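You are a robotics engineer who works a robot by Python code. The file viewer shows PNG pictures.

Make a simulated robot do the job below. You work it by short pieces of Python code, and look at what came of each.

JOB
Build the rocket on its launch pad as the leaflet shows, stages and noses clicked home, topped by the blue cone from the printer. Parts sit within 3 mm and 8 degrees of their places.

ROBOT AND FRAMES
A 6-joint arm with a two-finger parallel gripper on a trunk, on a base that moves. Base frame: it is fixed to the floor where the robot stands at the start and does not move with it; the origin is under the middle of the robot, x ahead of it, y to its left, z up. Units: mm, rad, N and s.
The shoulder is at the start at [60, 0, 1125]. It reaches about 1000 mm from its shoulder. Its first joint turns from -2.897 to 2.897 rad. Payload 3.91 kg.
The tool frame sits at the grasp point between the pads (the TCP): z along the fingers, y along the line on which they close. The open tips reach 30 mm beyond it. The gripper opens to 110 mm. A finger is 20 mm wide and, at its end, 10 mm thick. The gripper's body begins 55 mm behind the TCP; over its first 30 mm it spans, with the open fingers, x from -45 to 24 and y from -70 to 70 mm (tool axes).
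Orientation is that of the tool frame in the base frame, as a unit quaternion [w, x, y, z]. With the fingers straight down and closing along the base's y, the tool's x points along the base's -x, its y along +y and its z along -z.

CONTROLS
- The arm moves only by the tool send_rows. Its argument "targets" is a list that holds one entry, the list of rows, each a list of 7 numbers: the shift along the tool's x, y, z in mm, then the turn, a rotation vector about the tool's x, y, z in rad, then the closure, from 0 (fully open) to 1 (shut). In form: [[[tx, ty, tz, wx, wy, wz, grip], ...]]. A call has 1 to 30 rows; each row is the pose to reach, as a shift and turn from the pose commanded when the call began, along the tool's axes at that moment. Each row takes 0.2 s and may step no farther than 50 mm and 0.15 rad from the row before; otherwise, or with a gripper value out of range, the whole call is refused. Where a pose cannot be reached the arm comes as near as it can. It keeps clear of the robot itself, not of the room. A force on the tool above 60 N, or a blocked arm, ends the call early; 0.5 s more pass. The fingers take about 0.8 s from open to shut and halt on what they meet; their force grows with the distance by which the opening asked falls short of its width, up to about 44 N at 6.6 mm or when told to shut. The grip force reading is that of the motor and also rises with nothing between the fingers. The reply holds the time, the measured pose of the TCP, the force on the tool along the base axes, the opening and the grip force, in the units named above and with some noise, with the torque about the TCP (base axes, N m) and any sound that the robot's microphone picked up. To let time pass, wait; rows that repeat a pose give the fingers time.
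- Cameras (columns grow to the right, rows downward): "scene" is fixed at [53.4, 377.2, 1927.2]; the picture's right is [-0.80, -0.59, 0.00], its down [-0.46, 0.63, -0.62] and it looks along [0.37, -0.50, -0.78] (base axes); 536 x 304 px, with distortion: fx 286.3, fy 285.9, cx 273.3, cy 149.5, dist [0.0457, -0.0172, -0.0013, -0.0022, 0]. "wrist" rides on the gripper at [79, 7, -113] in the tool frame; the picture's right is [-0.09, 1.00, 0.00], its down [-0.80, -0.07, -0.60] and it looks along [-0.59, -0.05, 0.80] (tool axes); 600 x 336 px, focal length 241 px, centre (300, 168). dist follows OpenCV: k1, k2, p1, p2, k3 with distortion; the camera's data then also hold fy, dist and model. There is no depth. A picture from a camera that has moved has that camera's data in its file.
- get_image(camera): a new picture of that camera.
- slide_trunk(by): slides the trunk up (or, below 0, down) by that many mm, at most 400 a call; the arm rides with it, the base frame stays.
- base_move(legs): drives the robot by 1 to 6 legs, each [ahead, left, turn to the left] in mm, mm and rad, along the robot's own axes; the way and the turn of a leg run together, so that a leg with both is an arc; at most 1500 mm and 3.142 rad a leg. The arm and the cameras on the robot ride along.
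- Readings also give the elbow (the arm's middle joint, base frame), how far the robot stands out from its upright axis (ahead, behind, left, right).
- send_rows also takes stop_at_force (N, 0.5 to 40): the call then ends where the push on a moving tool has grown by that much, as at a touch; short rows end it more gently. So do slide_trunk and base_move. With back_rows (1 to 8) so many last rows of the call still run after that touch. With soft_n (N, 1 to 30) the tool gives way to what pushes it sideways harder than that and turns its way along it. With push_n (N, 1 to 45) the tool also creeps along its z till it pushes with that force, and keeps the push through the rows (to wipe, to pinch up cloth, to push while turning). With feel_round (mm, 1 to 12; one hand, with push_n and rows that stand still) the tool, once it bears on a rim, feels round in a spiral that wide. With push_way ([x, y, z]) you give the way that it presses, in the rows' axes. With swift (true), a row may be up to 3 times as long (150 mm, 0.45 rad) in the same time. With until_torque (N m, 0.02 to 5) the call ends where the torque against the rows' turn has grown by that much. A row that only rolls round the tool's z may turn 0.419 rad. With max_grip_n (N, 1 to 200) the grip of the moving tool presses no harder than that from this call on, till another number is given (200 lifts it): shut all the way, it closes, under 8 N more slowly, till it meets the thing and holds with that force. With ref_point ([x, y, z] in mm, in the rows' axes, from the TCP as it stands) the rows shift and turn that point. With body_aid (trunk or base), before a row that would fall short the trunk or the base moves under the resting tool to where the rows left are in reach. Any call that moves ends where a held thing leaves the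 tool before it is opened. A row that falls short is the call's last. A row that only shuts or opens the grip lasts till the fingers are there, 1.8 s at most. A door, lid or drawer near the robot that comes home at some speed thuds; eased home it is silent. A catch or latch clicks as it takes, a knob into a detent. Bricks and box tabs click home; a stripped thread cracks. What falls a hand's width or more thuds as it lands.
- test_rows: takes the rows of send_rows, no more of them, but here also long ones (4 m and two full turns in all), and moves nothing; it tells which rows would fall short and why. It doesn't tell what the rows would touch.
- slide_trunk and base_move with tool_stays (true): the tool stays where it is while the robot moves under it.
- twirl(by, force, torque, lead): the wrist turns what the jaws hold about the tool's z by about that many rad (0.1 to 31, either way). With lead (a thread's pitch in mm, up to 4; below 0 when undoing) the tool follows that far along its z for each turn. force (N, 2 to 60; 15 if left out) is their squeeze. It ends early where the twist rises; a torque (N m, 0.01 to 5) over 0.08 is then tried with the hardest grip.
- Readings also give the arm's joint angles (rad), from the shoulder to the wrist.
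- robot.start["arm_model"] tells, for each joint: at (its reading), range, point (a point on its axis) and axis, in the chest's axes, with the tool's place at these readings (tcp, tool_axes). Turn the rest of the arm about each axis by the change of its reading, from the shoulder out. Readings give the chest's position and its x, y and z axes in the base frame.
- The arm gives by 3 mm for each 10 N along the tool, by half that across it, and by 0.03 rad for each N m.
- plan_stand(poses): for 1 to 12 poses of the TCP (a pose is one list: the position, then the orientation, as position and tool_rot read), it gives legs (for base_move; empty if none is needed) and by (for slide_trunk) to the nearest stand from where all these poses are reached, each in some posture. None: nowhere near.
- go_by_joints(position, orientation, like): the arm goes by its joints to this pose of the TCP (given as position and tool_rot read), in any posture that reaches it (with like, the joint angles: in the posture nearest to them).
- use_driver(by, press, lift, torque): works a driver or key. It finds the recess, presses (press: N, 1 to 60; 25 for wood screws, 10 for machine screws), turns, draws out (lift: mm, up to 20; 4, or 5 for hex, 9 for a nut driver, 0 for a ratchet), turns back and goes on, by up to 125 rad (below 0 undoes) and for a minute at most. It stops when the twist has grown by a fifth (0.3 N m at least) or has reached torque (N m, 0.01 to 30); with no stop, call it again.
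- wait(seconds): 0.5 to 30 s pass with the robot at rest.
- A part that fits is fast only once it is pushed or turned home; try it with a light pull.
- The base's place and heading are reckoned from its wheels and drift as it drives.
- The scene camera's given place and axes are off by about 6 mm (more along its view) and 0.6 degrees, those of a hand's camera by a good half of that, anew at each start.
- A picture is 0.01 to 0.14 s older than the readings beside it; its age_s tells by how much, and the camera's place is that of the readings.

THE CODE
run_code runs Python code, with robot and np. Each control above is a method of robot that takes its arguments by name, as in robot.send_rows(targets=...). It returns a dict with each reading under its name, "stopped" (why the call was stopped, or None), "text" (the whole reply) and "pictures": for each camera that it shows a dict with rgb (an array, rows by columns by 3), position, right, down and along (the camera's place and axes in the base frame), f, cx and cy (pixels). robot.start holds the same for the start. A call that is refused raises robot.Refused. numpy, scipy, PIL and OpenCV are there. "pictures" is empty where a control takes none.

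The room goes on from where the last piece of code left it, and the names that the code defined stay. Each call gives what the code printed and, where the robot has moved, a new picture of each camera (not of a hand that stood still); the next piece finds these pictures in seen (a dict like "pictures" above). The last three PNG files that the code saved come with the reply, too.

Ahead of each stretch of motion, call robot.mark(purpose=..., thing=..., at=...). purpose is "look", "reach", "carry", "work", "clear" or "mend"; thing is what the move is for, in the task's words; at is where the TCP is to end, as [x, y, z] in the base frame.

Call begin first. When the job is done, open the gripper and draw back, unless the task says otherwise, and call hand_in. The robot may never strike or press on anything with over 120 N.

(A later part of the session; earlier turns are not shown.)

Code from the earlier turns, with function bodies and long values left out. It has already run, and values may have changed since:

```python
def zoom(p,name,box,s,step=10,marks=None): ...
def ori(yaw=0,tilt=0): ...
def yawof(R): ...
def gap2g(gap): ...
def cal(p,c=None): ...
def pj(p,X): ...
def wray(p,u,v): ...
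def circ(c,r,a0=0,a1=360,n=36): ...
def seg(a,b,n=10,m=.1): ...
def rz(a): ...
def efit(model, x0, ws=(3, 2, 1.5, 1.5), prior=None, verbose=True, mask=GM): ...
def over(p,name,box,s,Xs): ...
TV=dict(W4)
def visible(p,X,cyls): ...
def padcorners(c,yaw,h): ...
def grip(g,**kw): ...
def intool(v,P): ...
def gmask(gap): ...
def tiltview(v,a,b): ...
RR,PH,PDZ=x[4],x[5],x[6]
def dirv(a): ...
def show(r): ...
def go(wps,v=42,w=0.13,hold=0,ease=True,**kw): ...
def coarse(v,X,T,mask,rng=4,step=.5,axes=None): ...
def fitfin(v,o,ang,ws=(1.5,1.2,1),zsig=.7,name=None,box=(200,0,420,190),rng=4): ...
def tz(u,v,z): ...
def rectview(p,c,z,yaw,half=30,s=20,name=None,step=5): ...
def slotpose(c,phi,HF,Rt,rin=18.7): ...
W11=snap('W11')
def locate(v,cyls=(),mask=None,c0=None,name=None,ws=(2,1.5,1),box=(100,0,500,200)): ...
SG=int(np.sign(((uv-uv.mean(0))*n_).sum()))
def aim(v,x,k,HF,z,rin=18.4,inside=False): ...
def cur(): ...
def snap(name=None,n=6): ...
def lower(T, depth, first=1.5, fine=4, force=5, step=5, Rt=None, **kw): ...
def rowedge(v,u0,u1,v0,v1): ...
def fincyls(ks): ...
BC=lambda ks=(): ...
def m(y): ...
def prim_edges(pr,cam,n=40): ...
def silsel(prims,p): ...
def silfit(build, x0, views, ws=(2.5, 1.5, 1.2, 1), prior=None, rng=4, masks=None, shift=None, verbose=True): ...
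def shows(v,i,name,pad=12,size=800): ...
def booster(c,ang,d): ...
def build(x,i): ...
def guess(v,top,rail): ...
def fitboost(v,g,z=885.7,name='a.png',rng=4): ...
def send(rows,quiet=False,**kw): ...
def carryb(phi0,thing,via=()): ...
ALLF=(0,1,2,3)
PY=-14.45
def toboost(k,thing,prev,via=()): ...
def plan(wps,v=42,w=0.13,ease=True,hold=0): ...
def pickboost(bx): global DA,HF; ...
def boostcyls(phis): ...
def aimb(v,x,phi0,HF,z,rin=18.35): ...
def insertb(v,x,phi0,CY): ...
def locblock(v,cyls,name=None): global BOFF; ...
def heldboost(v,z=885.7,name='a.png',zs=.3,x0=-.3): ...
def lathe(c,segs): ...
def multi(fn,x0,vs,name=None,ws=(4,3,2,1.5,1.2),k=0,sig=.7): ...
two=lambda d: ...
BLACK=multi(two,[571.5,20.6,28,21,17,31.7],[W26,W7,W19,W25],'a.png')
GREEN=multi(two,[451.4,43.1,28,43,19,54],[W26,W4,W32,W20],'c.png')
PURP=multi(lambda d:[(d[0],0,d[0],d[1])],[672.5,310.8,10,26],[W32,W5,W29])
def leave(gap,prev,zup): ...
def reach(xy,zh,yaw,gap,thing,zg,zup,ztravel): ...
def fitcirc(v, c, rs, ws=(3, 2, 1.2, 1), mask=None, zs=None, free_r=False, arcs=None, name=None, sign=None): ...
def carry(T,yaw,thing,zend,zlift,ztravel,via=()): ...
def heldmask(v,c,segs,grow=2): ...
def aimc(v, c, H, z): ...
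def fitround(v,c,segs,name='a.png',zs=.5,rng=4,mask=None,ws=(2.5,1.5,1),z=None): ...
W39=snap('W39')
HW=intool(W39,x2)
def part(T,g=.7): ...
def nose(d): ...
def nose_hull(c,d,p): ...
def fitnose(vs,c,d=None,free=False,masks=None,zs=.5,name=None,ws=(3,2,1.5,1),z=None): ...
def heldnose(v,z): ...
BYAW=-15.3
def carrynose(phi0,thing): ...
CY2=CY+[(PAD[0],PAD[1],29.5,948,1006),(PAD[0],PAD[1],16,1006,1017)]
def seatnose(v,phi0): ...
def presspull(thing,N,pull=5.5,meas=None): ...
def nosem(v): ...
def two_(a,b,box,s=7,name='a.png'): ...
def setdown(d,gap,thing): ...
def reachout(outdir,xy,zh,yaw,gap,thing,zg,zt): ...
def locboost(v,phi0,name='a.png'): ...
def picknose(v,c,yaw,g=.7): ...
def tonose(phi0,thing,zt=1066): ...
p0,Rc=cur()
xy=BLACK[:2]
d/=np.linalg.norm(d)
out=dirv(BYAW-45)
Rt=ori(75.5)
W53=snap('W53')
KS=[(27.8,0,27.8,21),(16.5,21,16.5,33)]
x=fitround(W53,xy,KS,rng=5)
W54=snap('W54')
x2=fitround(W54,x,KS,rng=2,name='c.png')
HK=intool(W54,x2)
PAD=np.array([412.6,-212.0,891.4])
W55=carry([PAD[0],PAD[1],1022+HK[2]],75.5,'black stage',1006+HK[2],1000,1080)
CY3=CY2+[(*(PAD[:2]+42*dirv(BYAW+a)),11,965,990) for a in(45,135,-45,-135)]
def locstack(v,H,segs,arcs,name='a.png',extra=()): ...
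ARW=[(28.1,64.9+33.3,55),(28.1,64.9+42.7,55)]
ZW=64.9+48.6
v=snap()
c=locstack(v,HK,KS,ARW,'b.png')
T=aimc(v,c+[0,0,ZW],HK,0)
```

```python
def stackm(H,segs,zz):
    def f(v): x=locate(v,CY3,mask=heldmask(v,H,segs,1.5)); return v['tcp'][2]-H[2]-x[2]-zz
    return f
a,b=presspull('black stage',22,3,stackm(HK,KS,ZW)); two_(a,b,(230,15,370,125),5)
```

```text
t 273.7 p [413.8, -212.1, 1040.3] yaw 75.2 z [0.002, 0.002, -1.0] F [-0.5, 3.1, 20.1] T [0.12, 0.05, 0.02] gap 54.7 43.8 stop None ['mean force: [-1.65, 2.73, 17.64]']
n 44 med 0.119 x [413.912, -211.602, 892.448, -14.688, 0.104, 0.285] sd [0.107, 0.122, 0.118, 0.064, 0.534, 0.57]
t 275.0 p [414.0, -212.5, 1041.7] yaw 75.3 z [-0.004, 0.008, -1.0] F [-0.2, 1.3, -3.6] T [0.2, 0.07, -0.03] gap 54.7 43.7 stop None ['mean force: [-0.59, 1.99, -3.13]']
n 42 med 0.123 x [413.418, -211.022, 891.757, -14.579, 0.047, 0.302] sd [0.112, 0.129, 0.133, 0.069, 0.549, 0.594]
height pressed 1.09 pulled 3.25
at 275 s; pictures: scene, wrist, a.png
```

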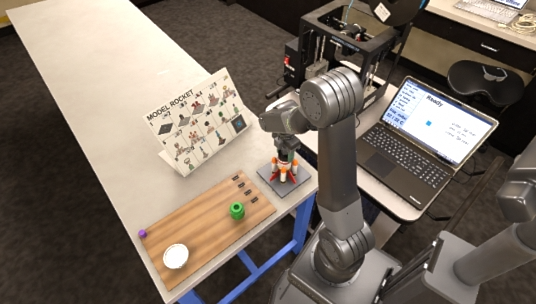

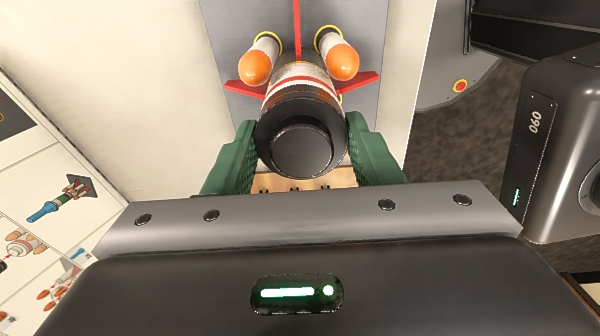

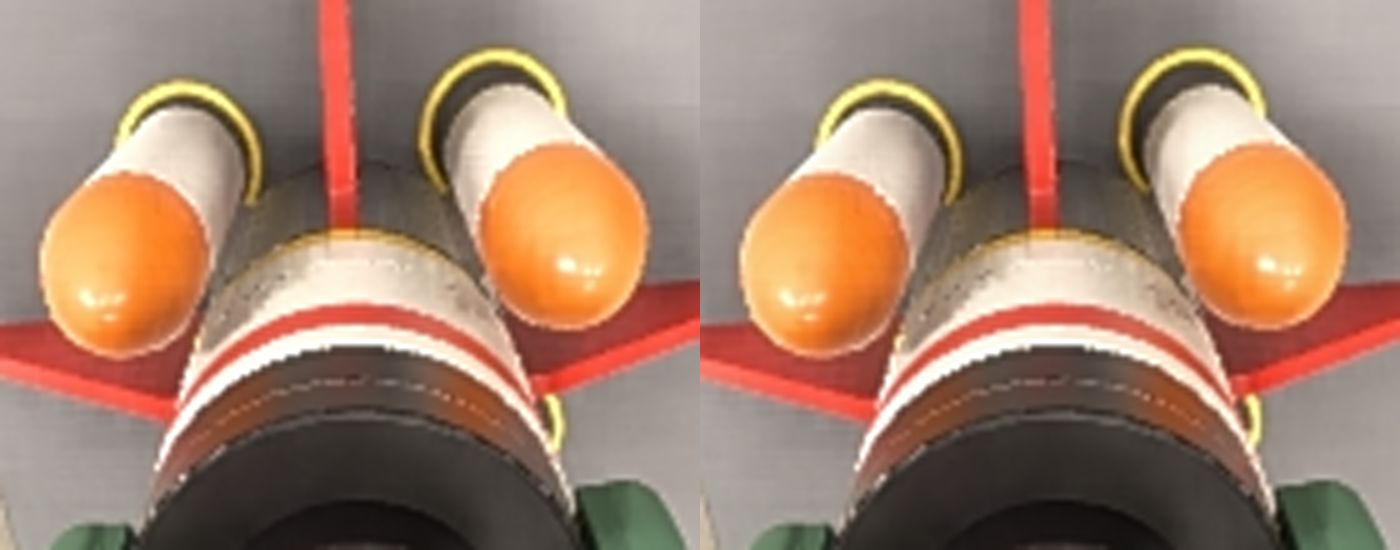

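```python
r=send([[-.6,0,0,0,0,-.021,1]]+[[-.6,0,z,0,0,-.021,1] for z in(1.5,3,4.5,6,7.5)],stop_at_force=6)
c_=snap(); two_(a,c_,(230,15,370,125),5,'b.png'); c=locstack(c_,HK,KS,ARW,None)
leave(68,'black stage',1080)
W56=reach(GREEN[:2],985,75.5,72,'green stage',930,1080,1088)
GS=[(27.8,0,27.8,40),(20,40,20,51.5)]
x=silfit(lambda x,i:lathe(x[:3],[(27.8,0,27.8,x[3]),(x[4],x[3],x[4],x[5])]),[*GREEN[:2],885.7,40,20,51.5],[W56],prior=lambda x:np.r_[(x[2]-885.7)/.7*.3,(x[4]-20)*.3,(x[5]-51.5)*.3]); shows(W56,0,'a.png')
```

```text
t 276.6 p [413.8, -211.6, 1040.4] yaw 76.6 z [-0.002, 0.001, -1.0] F [-0.4, 0.0, 1.7] T [0.03, 0.11, -0.03] gap 54.7 43.6 stop stopped in row 6: the force on the tool changed by as much as was asked; the commanded pose now lies on the row's line, as far along as the tool got []
n 41 med 0.116 x [413.313, -210.99, 892.324, -14.683, -0.003, 0.199] sd [0.101, 0.12, 0.139, 0.064, 0.516, 0.535]
n 50 med 0.144 x [413.682, -211.911] sd [0.05, 0.029]
vs pad [ 0.37 -0.92]
t 277.4 p [414.2, -211.3, 1040.9] yaw 76.6 z [-0.002, 0.001, -1.0] F [0.7, 0.3, 0.4] T [-0.02, -0.04, -0.02] gap 67.7 0.1 stop None ['mean force: [-0.32, -0.14, 0.14]']
t 280.2 p [452.8, 43.8, 981.4] yaw 75.6 z [0.002, -0.002, -1.0] F [0.6, 0.7, -0.3] T [0.01, -0.04, -0.01] gap 71.7 0.1 stop None []
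n 59 med 0.125 x [453.92, 45.34, 885.15, 38.56, 20.0, 51.5] sd [0.04, 0.07, 0.39, 0.34, 0.63, 0.63]
at 280 s; pictures: scene, wrist, b.png, a.png
```

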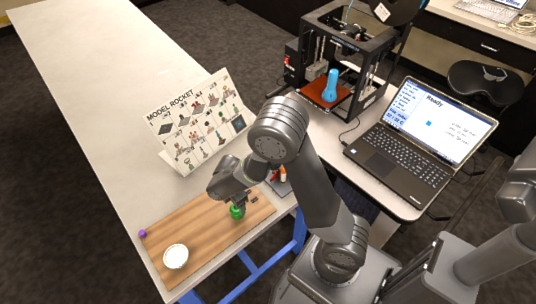

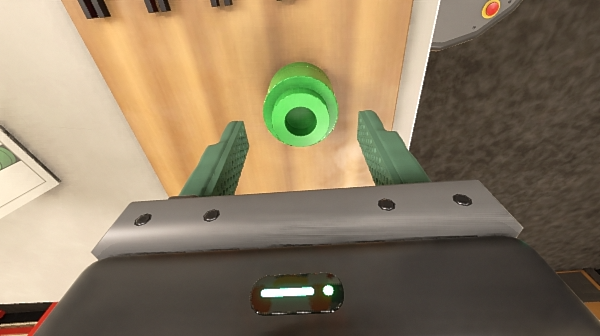

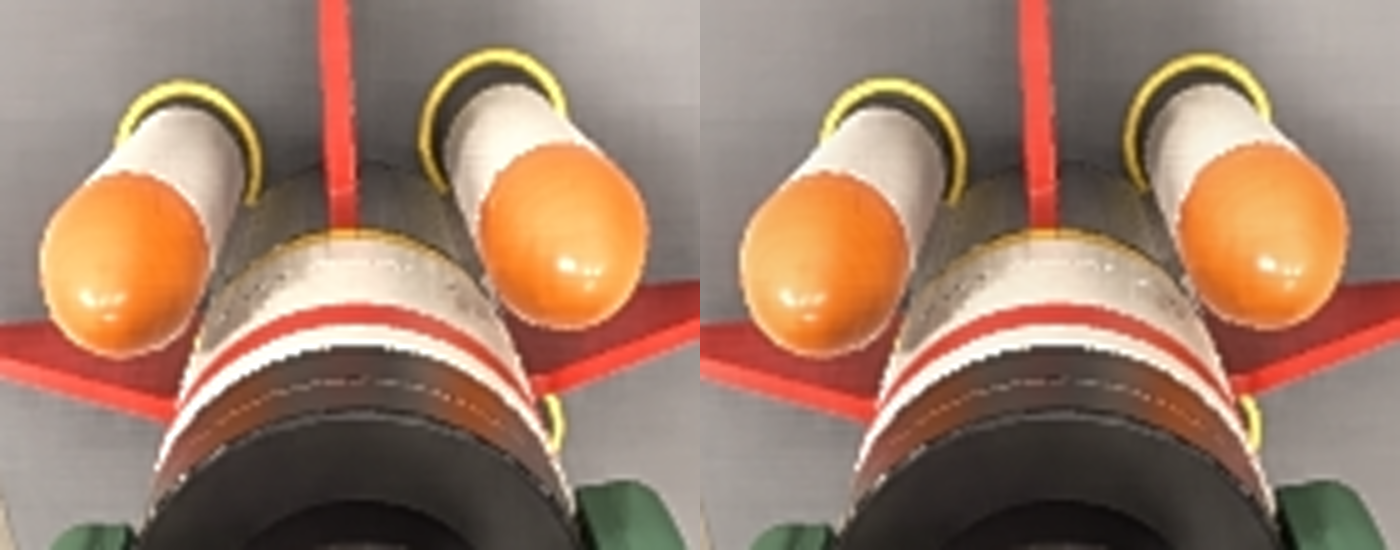

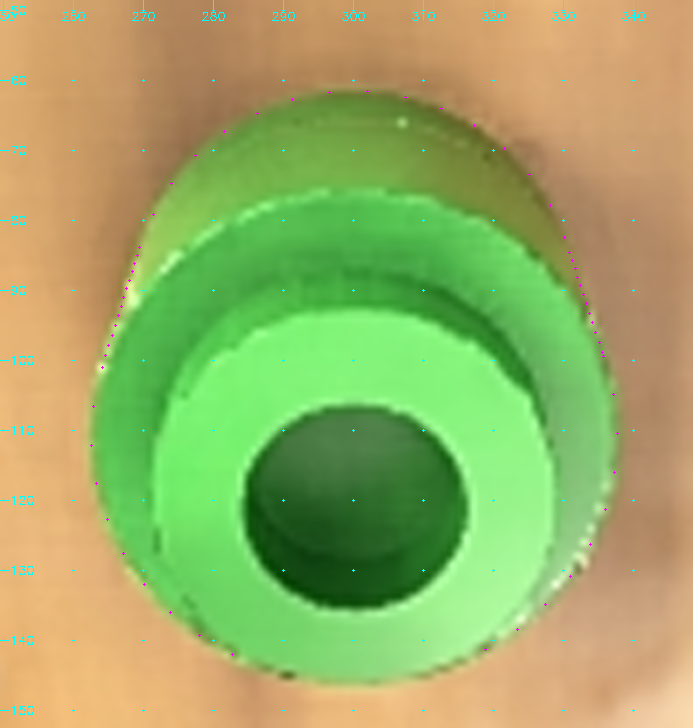

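```python
GS=[(27.8,0,27.8,38.6),(20,38.6,20,50)]
xh=fitcirc(W56,[x[0],x[1],x[2]+50],[(20,0),(11.2,0)],free_r=True,zs=1); print(xh[2]-x[2])
r=go([(part(np.r_[x[:2],960],.8),ori(75.5)),(part(np.r_[x[:2],x[2]+41],.8),)],v=22)
r=grip(1.0)
W57=snap('W57'); x2=fitround(W57,x,GS,rng=2,name='c.png',z=885.4); HG=intool(W57,x2); print(HG)
PAD=np.array([413.3,-211.6,891.8])
W58=carry([PAD[0],PAD[1],1046+HG[2]],75.5,'green stage',1028+HG[2],1010,1108)
ZK=ZW+1.1+21
ARK=ARW+[(27.8,ZW+1.1,50)]
c=locstack(W58,HG,GS,ARK); T=aimc(W58,c+[0,0,ZK],HG,15)
```

```text
n 91 med 0.119 x [453.468, 43.916, 939.245, -33976.501, 11.025] sd [0.041, 0.102, 0.226, 0.0, 0.026]
54.09976193951832
t 281.6 p [453.4, 45.0, 926.5] yaw 75.6 z [0.003, -0.003, -1.0] F [-1.0, -0.5, 0.0] T [0.0, -0.01, 0.0] gap 71.7 0.1 stop None []
t 283.0 p [454.0, 45.5, 926.9] yaw 75.6 z [0.001, -0.005, -1.0] F [1.0, 0.0, 1.9] T [0.0, -0.06, -0.02] gap 54.8 43.8 stop None ['mean force: [0.29, -0.12, 0.93]']
n 28 med 0.096 x [454.04, 45.1, 885.37] sd [0.03, 0.04, 0.13]
[ 0.22  0.01 41.54]
t 286.3 p [412.7, -210.2, 1088.5] yaw 75.6 z [0.001, 0.003, -1.0] F [0.2, 0.3, -0.3] T [0.0, -0.01, -0.01] gap 54.8 44.3 stop None []
n 2 med 0.0 x [311.478, -607.911, 892.215, -14.428, -0.0, -0.0] sd [0.0, 0.0, 0.0, 0.0, 0.3, 0.3]
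numpy/_core/fromnumeric.py:3860: RuntimeWarning: Mean of empty slice.
  return _methods._mean(a, axis=axis, dtype=dtype,
numpy/_core/_methods.py:144: RuntimeWarning: invalid value encountered in scalar divide
  ret = ret.dtype.type(ret / rcount)
n 0 med nan x [311.478, -607.911] sd [nan, nan]
vs pad [0. 0.]
shift [-101.16 -397.6    -4.19]
at 286 s; pictures: scene, wrist, c.png, a.png
```

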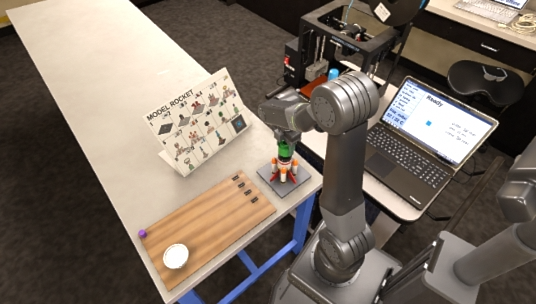

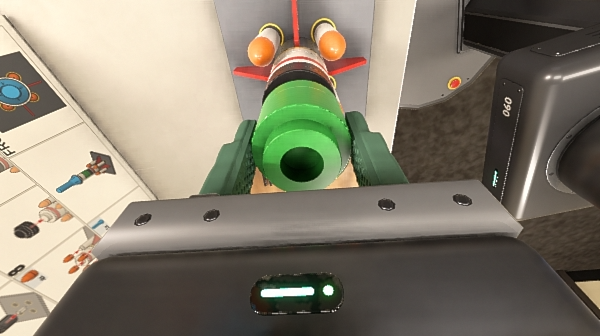

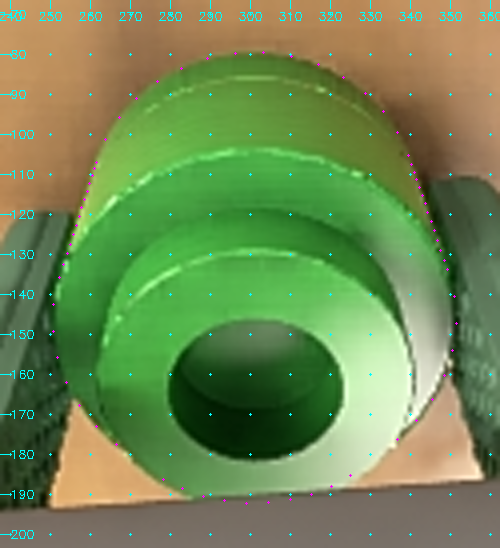

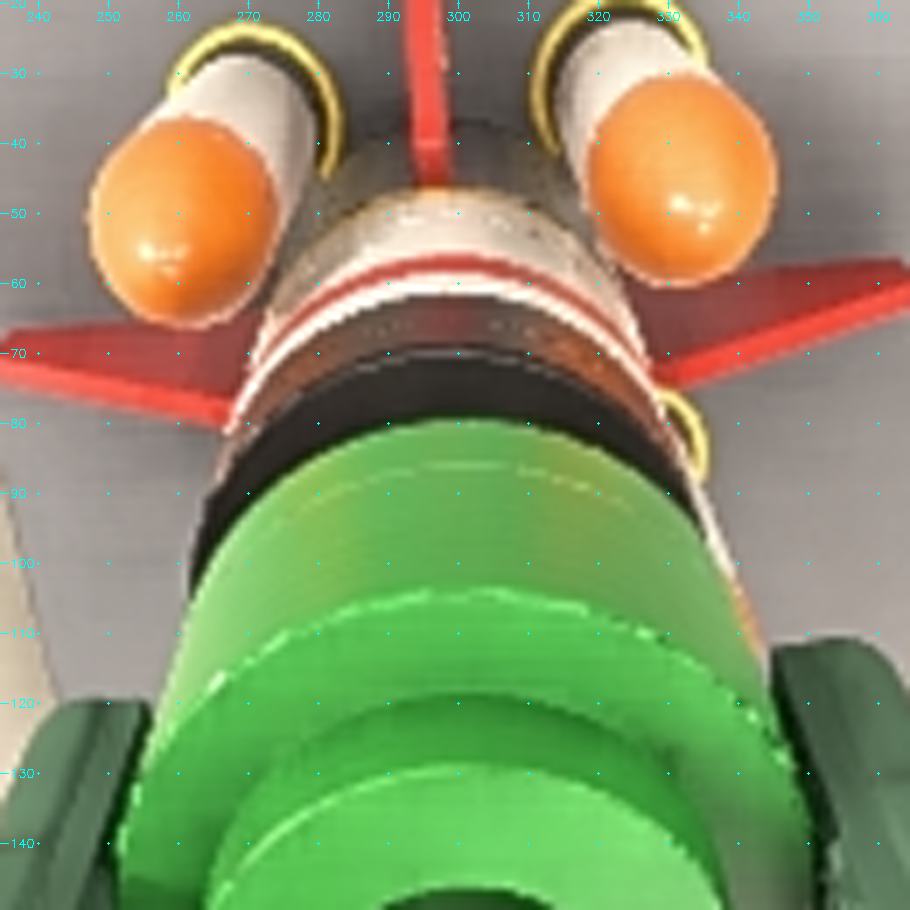

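```python
xo=locate(W11,[(PAD[0],PAD[1],30,892,948)])
ro=efit(lambda y:[(cal(W11),*circ(xo[:3]+rz(xo[3])@[sx*29.7,-29.7,0],y[0]),-SG) for sx in(1,-1)],[14.2],ws=(1.2,1),mask=gmask(3)); RO=ro[0]
def locate(v,cyls=(),mask=None,c0=None,name=None,ws=(1.2,1,1),box=(100,0,500,200)):
    c0=PAD if c0 is None else c0
    mask=gmask(v['gap']) if mask is None else mask
    def geo(x):
        c=np.array(x[:3]); L=[circ(c+rz(x[3])@[sx*29.7,sy*29.7,0],r_,n=48) for r_ in(RR,RO) for sx,sy in((1,1),(1,-1),(-1,1),(-1,-1))]
        k=padcorners(c-[0,0,PDZ],x[3],PH); L+=[seg(k[i],k[(i+1)%4],30,.03) for i in range(4)]
        return L
    L=geo([*c0,PY]); oks=[visible(cal(v),X,cyls) for X,T in L]
    o=rz(-PY)@(v['position']-c0)
    for i,out in zip(range(8,12),(-o[0],o[1],o[0],-o[1])):
        if out>PH-3: oks[i][:]=False
    d=coarse(v,np.concatenate([X[ok] for (X,T),ok in zip(L,oks)]),np.concatenate([T[ok] for (X,T),ok in zip(L,oks)]),mask,3.5,.5)
    def m(x):
        p=cal(tiltview(v,x[4]/1000,x[5]/1000)); return [(p,X[ok],T[ok],s) for (X,T),ok,s in zip(geo(x),oks,[SG]*4+[-SG]*4+[0]*4) if ok.any()]
    x=efit(m,[*(c0+d),PY,0,0],ws=ws,mask=mask,prior=lambda x:np.r_[x[4:6]/1.5*.5,(x[:3]-c0)/2*.2,(x[3]-PY)/.5*.2])
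    if name: zoom(v,name,box,3,marks=np.concatenate([pj(q[0],q[1]) for q in m(x)]))
    return x
CY3=[(PAD[0],PAD[1],29,892,1030)]+fincyls(ALLF)+[(*(PAD[:2]+42*dirv(PY+a)),11.5,898,980) for a in(45,135,-45,-135)]
def aimc(v,c,H,z):
    T=np.array(c,float)+[0,0,z]-v['R'].apply(H); print('shift',(T-v['tcp']).round(2)); assert np.linalg.norm((T-v['tcp'])[:2])<9; return T
x=locate(W58,CY3,mask=heldmask(W58,HG,GS,1.5),name='b.png')
c=locstack(W58,HG,GS,ARK); T=aimc(W58,c+[0,0,ZK],HG,15)
```

```text
n 113 med 0.105 x [413.451, -211.453, 892.007, -14.514, -0.178, 0.316] sd [0.063, 0.062, 0.071, 0.032, 0.467, 0.475]
n 66 med 0.078 x [14.211] sd [0.015]
n 161 med 0.12 x [413.582, -211.006, 892.028, -14.541, -0.206, 0.117] sd [0.112, 0.112, 0.136, 0.034, 0.552, 0.532]
n 161 med 0.12 x [413.582, -211.006, 892.028, -14.541, -0.206, 0.117] sd [0.112, 0.112, 0.136, 0.034, 0.552, 0.532]
n 81 med 0.12 x [413.479, -211.845] sd [0.035, 0.022]
vs pad [-0.1  -0.84]
shift [ 0.84 -1.54 -4.37]
at 286 s; pictures: b.png, a.png
```

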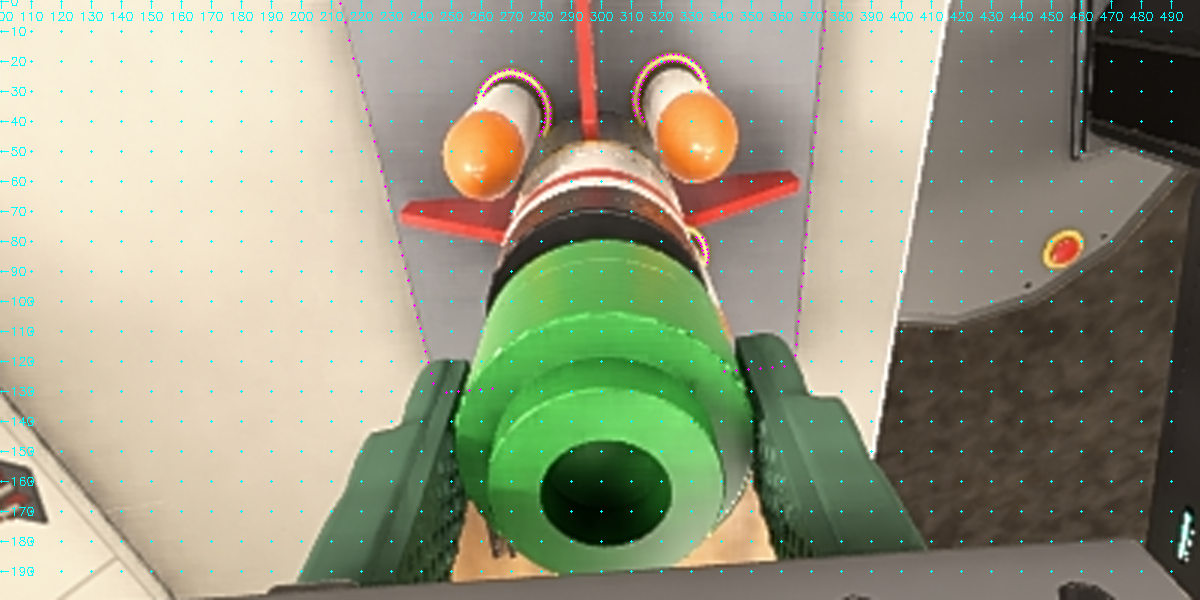

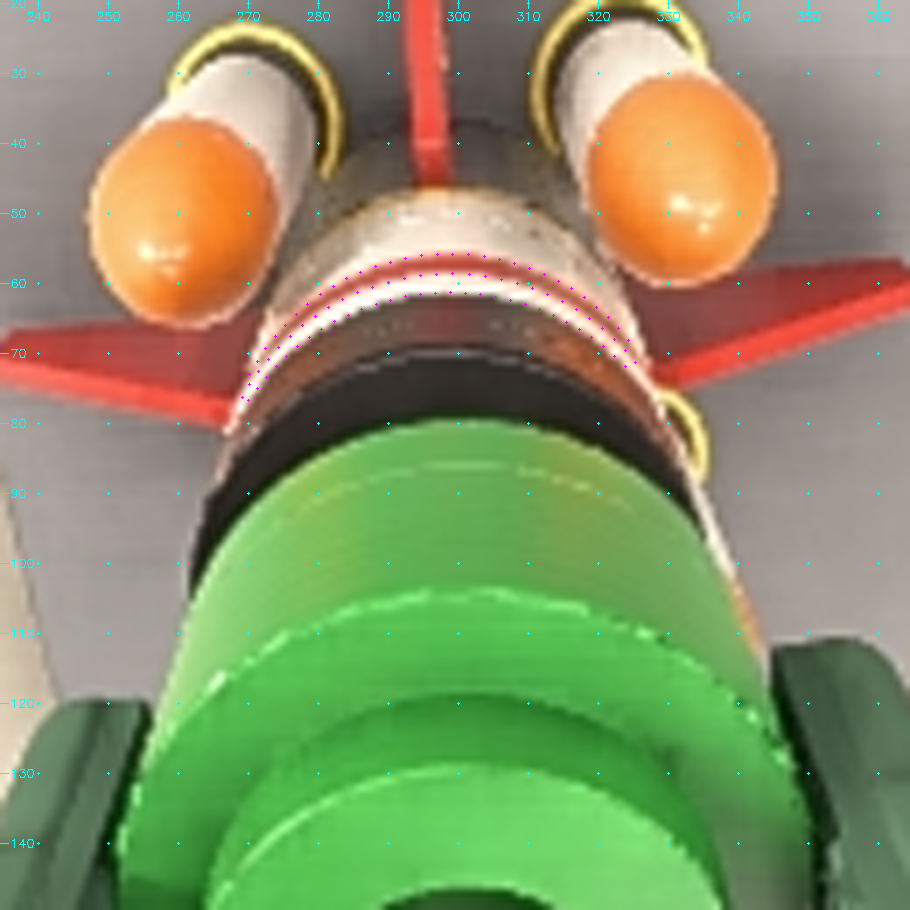

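```python
r=go([(part(T,.7),)],v=2.5,ease=False,stop_at_force=5)
v=snap(); c=locstack(v,HG,GS,ARK); T=aimc(v,c+[0,0,ZK],HG,0)
r=lower(part(T,.85),19,first=.7,force=6,step=3)
v=snap(); c=locstack(v,HG,GS,ARK,'b.png'); T=aimc(v,c+[0,0,ZK],HG,0)
```

```text
t 287.1 p [414.5, -212.0, 1084.1] yaw 75.6 z [0.001, 0.004, -1.0] F [-0.1, -0.7, -0.1] T [0.01, 0.02, 0.0] gap 54.8 44.2 stop None []
n 161 med 0.13 x [414.437, -210.546, 892.652, -14.528, -0.024, -0.034] sd [0.117, 0.114, 0.146, 0.037, 0.577, 0.57]
n 60 med 0.093 x [414.919, -209.551] sd [0.03, 0.02]
vs pad [0.48 0.99]
shift [  0.5    2.54 -14.3 ]
t 289.6 p [412.9, -211.6, 1071.0] yaw 75.6 z [0.0, 0.0, -1.0] F [-0.1, -1.0, -0.2] T [-0.12, 0.03, -0.02] gap 54.8 44.1 stop stopped in row 9: the force on the tool changed by as much as was asked; the commanded pose now lies on the row's line, as far along as the tool got ['heard: snap']
n 160 med 0.123 x [412.98, -211.043, 892.508, -14.604, -0.196, 0.165] sd [0.105, 0.104, 0.126, 0.035, 0.561, 0.546]
n 89 med 0.101 x [412.988, -211.365] sd [0.026, 0.016]
vs pad [ 0.01 -0.32]
shift [ 0.11  0.41 -1.34]
at 290 s; pictures: scene, wrist, a.png, b.png
```

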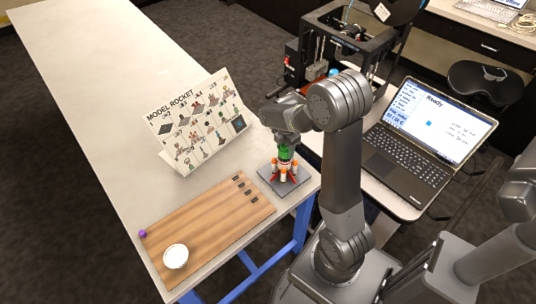

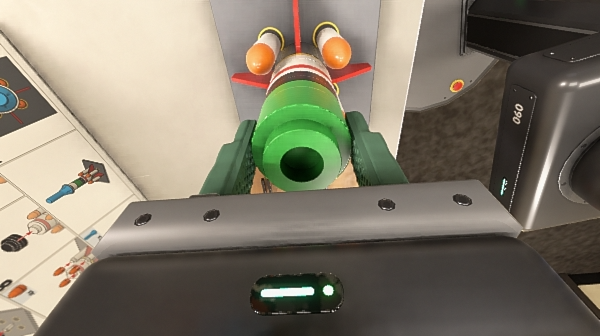

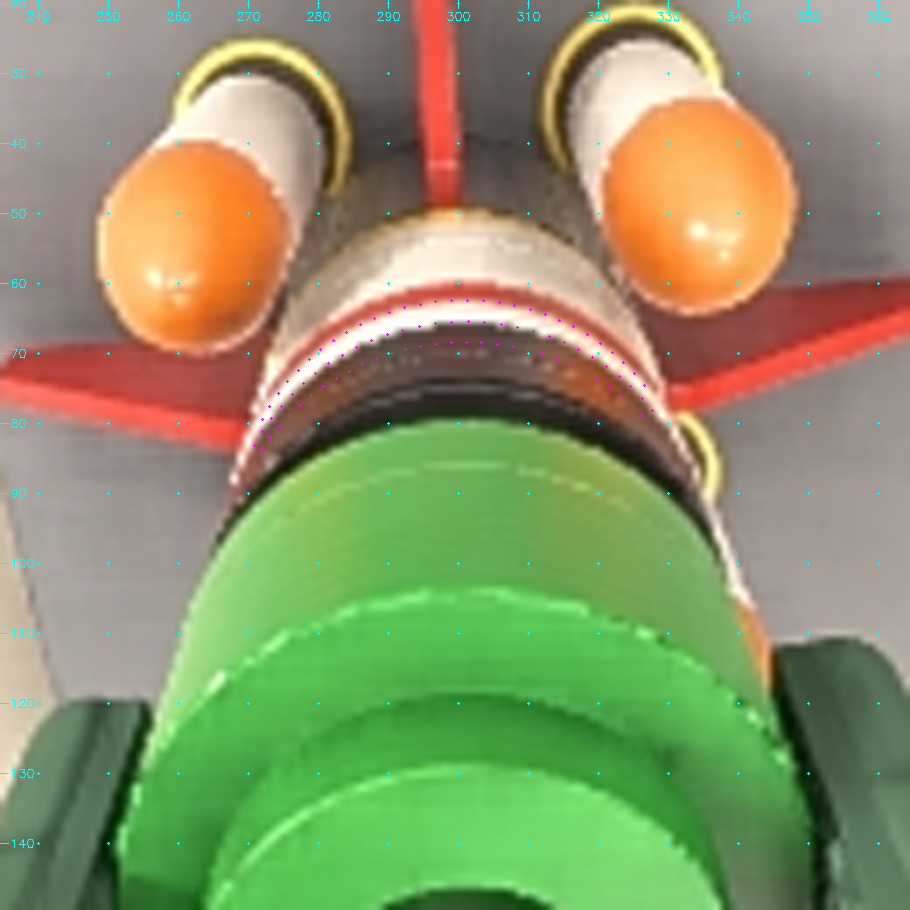

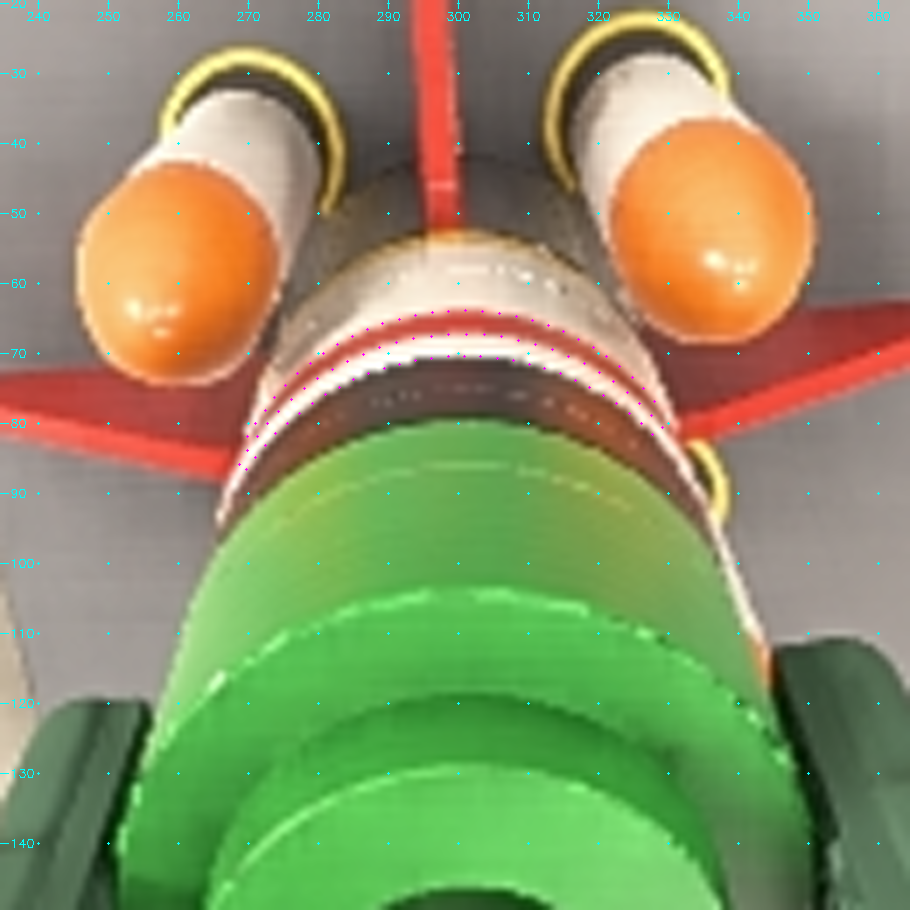

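```python
a,b=presspull('green stage',22,3,stackm(HG,GS,ZK)); two_(a,b,(230,15,370,125),5)
zoom(b,'b.png',(250,110,355,200),8)
```

```text
t 290.9 p [413.8, -211.7, 1070.2] yaw 75.6 z [0.003, -0.0, -1.0] F [-0.5, 0.9, 22.7] T [-0.1, 0.06, 0.01] gap 54.8 44.7 stop None ['mean force: [-0.89, 0.2, 18.21]']
n 157 med 0.116 x [414.044, -211.183, 891.571, -14.538, -0.179, -0.028] sd [0.098, 0.098, 0.124, 0.033, 0.53, 0.508]
t 292.1 p [413.8, -212.2, 1072.4] yaw 75.6 z [-0.001, 0.001, -1.0] F [0.1, 0.3, -4.0] T [-0.12, 0.04, -0.02] gap 54.8 43.8 stop None ['mean force: [-0.4, -0.73, -3.66]']
n 158 med 0.102 x [413.51, -211.533, 892.13, -14.474, -0.158, 0.194] sd [0.089, 0.087, 0.107, 0.03, 0.463, 0.46]
height pressed 1.51 pulled 3.1
at 292 s; pictures: scene, wrist, a.png, b.png
```

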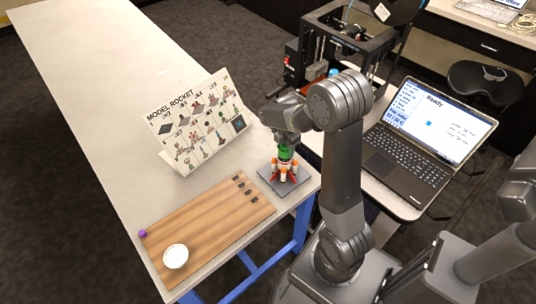

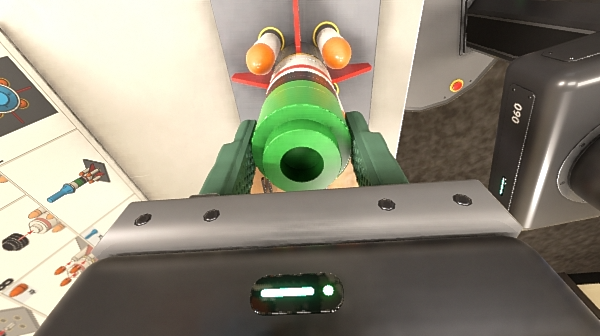

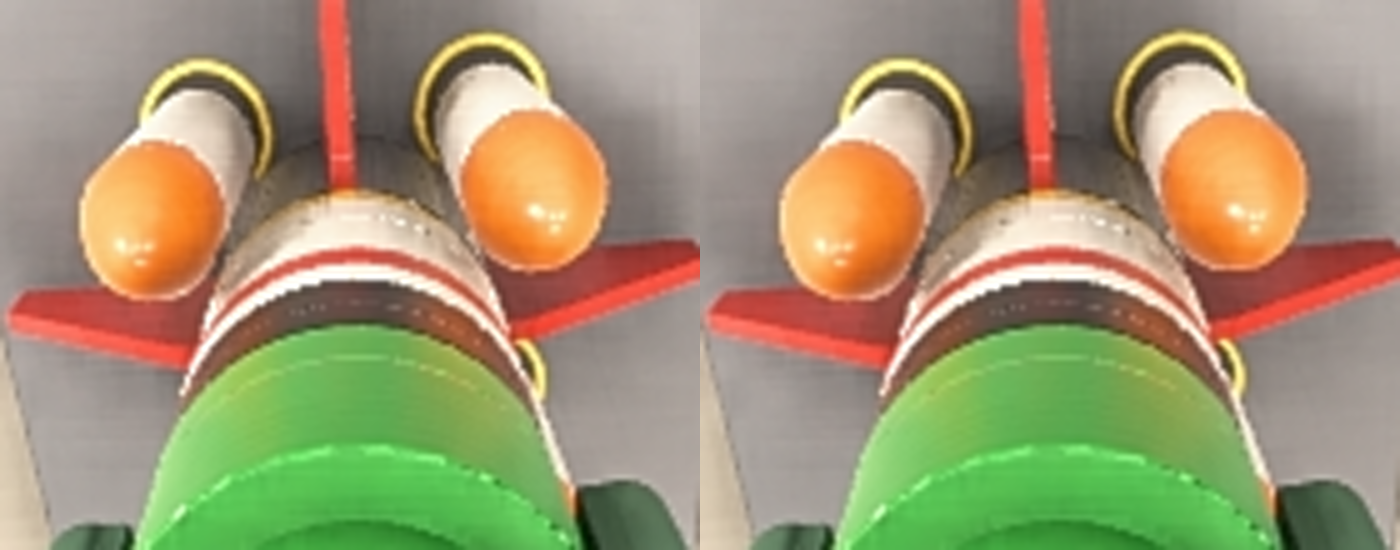

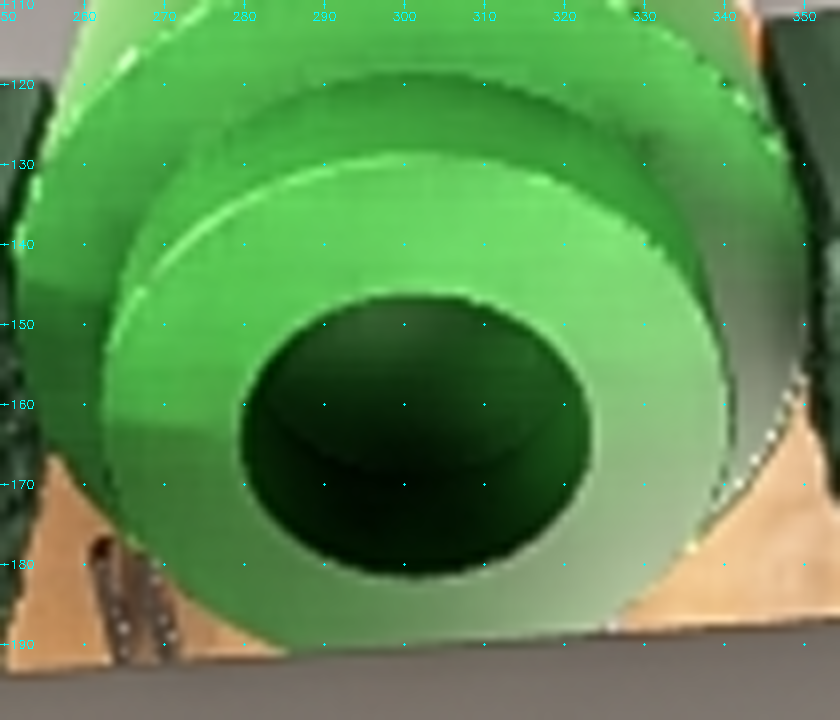

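```python
tv=cal(TV); sH=efit(lambda y:[(tv,*circ([HG[0],HG[1],HG[2]-y[0]],y[1],n=48))],[51,11.4],ws=(2,1.5,1),mask=None); 
o,r_=wray(tv,301,168.5); t=(HG[0]-sH[1]-o[0])/r_[0]; print('floor',HG[2]-(o+t*r_)[2])
sS=efit(lambda y:[(tv,*circ([HG[0],HG[1],HG[2]-sH[0]],y[0],-80,80,n=30))],[20],ws=(2,1.5,1),mask=None)
r=send([[0,0,z,0,0,0,1] for z in(1.5,3,4.5,6,7.5)],stop_at_force=6)
leave(68,'green stage',1125)
p0,Rc=cur(); xy=PURP[:2]; d=xy-p0[:2]; d/=np.linalg.norm(d); Rt=ori(45)
robot.mark(purpose='reach',thing='purple payload',at=[xy[0],xy[1],930])
go([([p0[0],p0[1],1122],),([*(p0[:2]+d*25),1132],),([*(p0[:2]+d*150),1120],ori(68),gap2g(40)),([*(xy-25*d),1000],Rt),([xy[0],xy[1],962],Rt)],v=48,w=.14)
W59=snap('W59')
x=silfit(lambda x,i:lathe(x[:3],[(x[3],0,x[3],x[4])]),[*xy,885.5,10.8,26.3],[W59],prior=lambda x:np.r_[(x[2]-885.5)/.5*.3,(x[4]-26.3)*.5],rng=5); shows(W59,0,'a.png')
```

```text
n 12 med 0.269 x [51.463, 11.045] sd [0.172, 0.096]
floor 39.19737144573375
n 8 med 0.517 x [20.238] sd [0.23]
t 293.7 p [413.3, -211.9, 1071.2] yaw 75.7 z [0.001, -0.0, -1.0] F [-1.1, -0.4, -0.5] T [-0.15, 0.04, 0.01] gap 54.8 44.6 stop stopped in row 5: the force on the tool changed by as much as was asked; the commanded pose now lies on the row's line, as far along as the tool got []
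t 294.6 p [413.5, -211.4, 1071.4] yaw 75.7 z [0.0, 0.001, -1.0] F [-0.2, 0.6, -0.2] T [0.01, -0.01, 0.04] gap 68.1 0.0 stop None ['mean force: [-0.27, 0.02, -0.09]']
t 298.9 p [673.1, 310.2, 960.8] yaw 45.1 z [-0.0, -0.002, -1.0] F [1.0, 0.1, 0.8] T [0.02, 0.01, 0.0] gap 40.1 0.0 stop None []
n 55 med 0.106 x [673.36, 311.26, 885.46, 10.93, 25.79] sd [0.09, 0.09, 0.27, 0.04, 0.21]
at 299 s; pictures: scene, wrist, a.png
```

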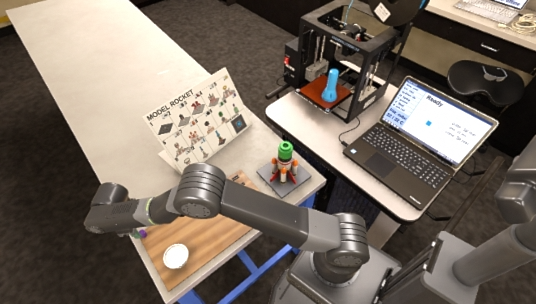

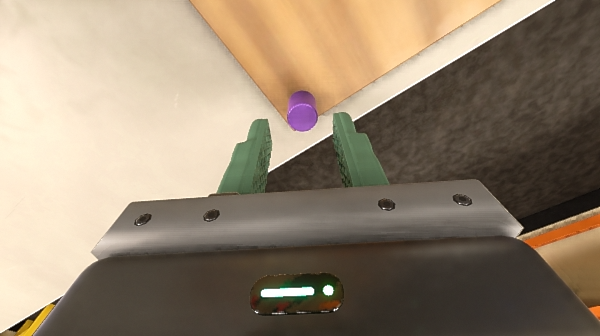

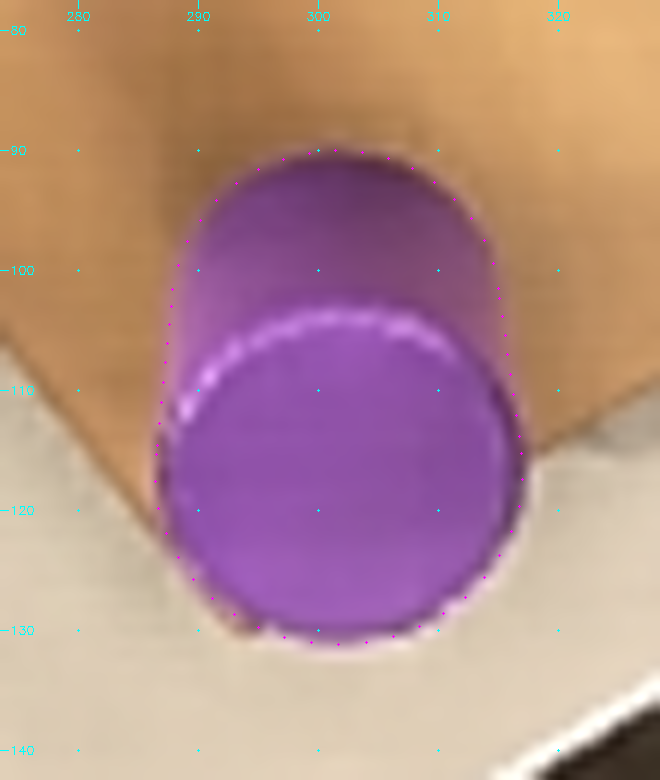

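```python
PS=[(10.85,0,10.85,25.9)]
r=go([(part(np.r_[x[:2],x[2]+47],.9),ori(45))],v=14)
r=grip(1.0)
W60=snap('W60'); M=np.zeros((336,600),np.uint8); M[186:]=1; M[113:,:288]=1; M[110:,314:]=1
x2=fitround(W60,x,PS,rng=2,name='c.png',z=885.4,mask=M); HP=intool(W60,x2); print(HP)
PAD=np.array([413.5,-211.5,892.0])
W61=carry([PAD[0],PAD[1],1092+HP[2]],20,'purple payload',1068+HP[2],1010,1162)
zoom(W61,'a.png',(235,10,365,160),8)
```

```text
t 300.1 p [675.5, 310.2, 934.8] yaw 45.1 z [-0.002, -0.002, -1.0] F [0.1, -0.6, 0.7] T [-0.01, 0.02, 0.0] gap 40.1 0.1 stop None []
t 300.8 p [675.7, 309.9, 934.7] yaw 44.6 z [-0.002, -0.002, -1.0] F [0.5, -0.2, 1.1] T [-0.01, 0.03, -0.01] gap 20.2 44.5 stop None ['mean force: [0.08, 0.36, 0.08]']
n 28 med 0.07 x [675.52, 309.32, 885.45] sd [0.05, 0.04, 0.11]
[ 0.39 -0.23 49.2 ]
t 305.7 p [409.9, -211.7, 1138.6] yaw 19.9 z [0.002, 0.006, -1.0] F [-0.5, 0.2, -0.5] T [0.01, 0.0, -0.03] gap 20.2 44.0 stop None []
at 306 s; pictures: scene, wrist, c.png, a.png
```

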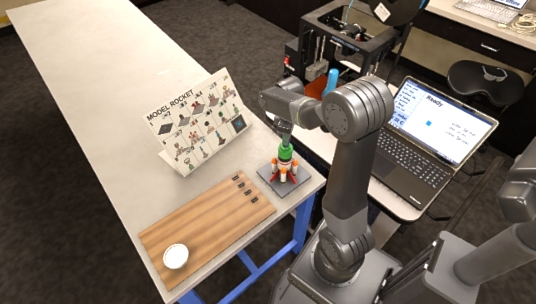

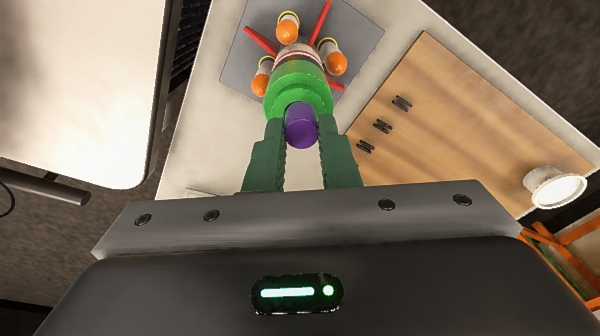

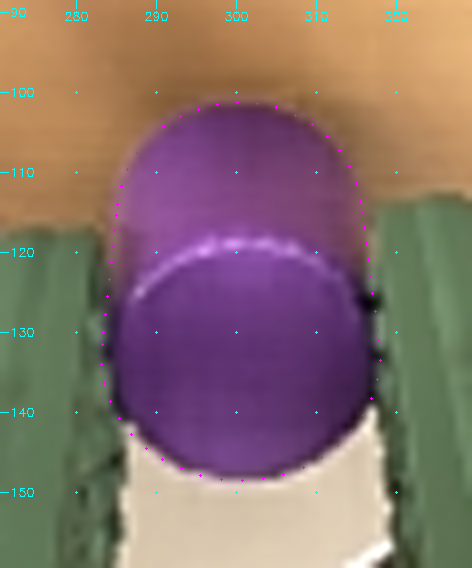

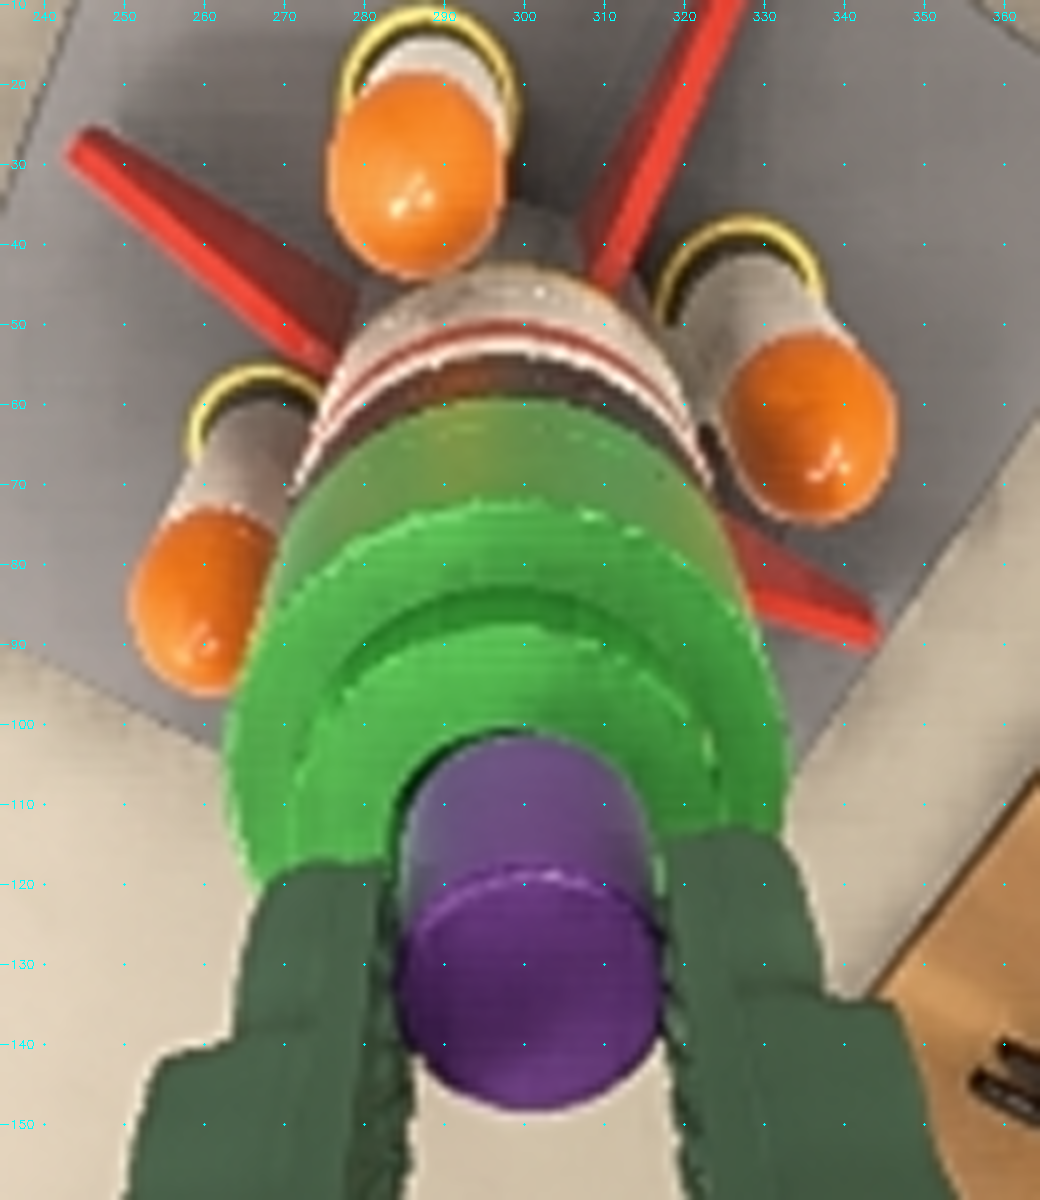

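```python
import inspect
print(PS,HP,ARK,ZK)
zoom(W61,'a.png',(235,20,365,150),7)
ARG=[(27.8,ZK+40,70),(20.2,ZK+52.9,80)]
c=locstack(W61,HP,PS,ARG,name='b.png')
print(c)
print(W61['tcp']+W61['R'].apply(HP))
```

```text
[(10.85, 0, 10.85, 25.9)] [ 0.39 -0.23 49.2 ] [(28.1, 98.2, 55), (28.1, 107.60000000000001, 55), (27.8, 114.6, 50)] 135.6
n 195 med 0.124 x [414.83, -213.049, 893.072, -14.49, 0.414, 0.091] sd [0.138, 0.158, 0.144, 0.033, 0.612, 0.55]
n 40 med 0.242 x [413.712, -212.894] sd [0.077, 0.083]
vs pad [-1.12  0.15]
[ 413.71 -212.89  893.07]
[ 409.66 -211.77 1089.37]
at 306 s; pictures: a.png, b.png
```

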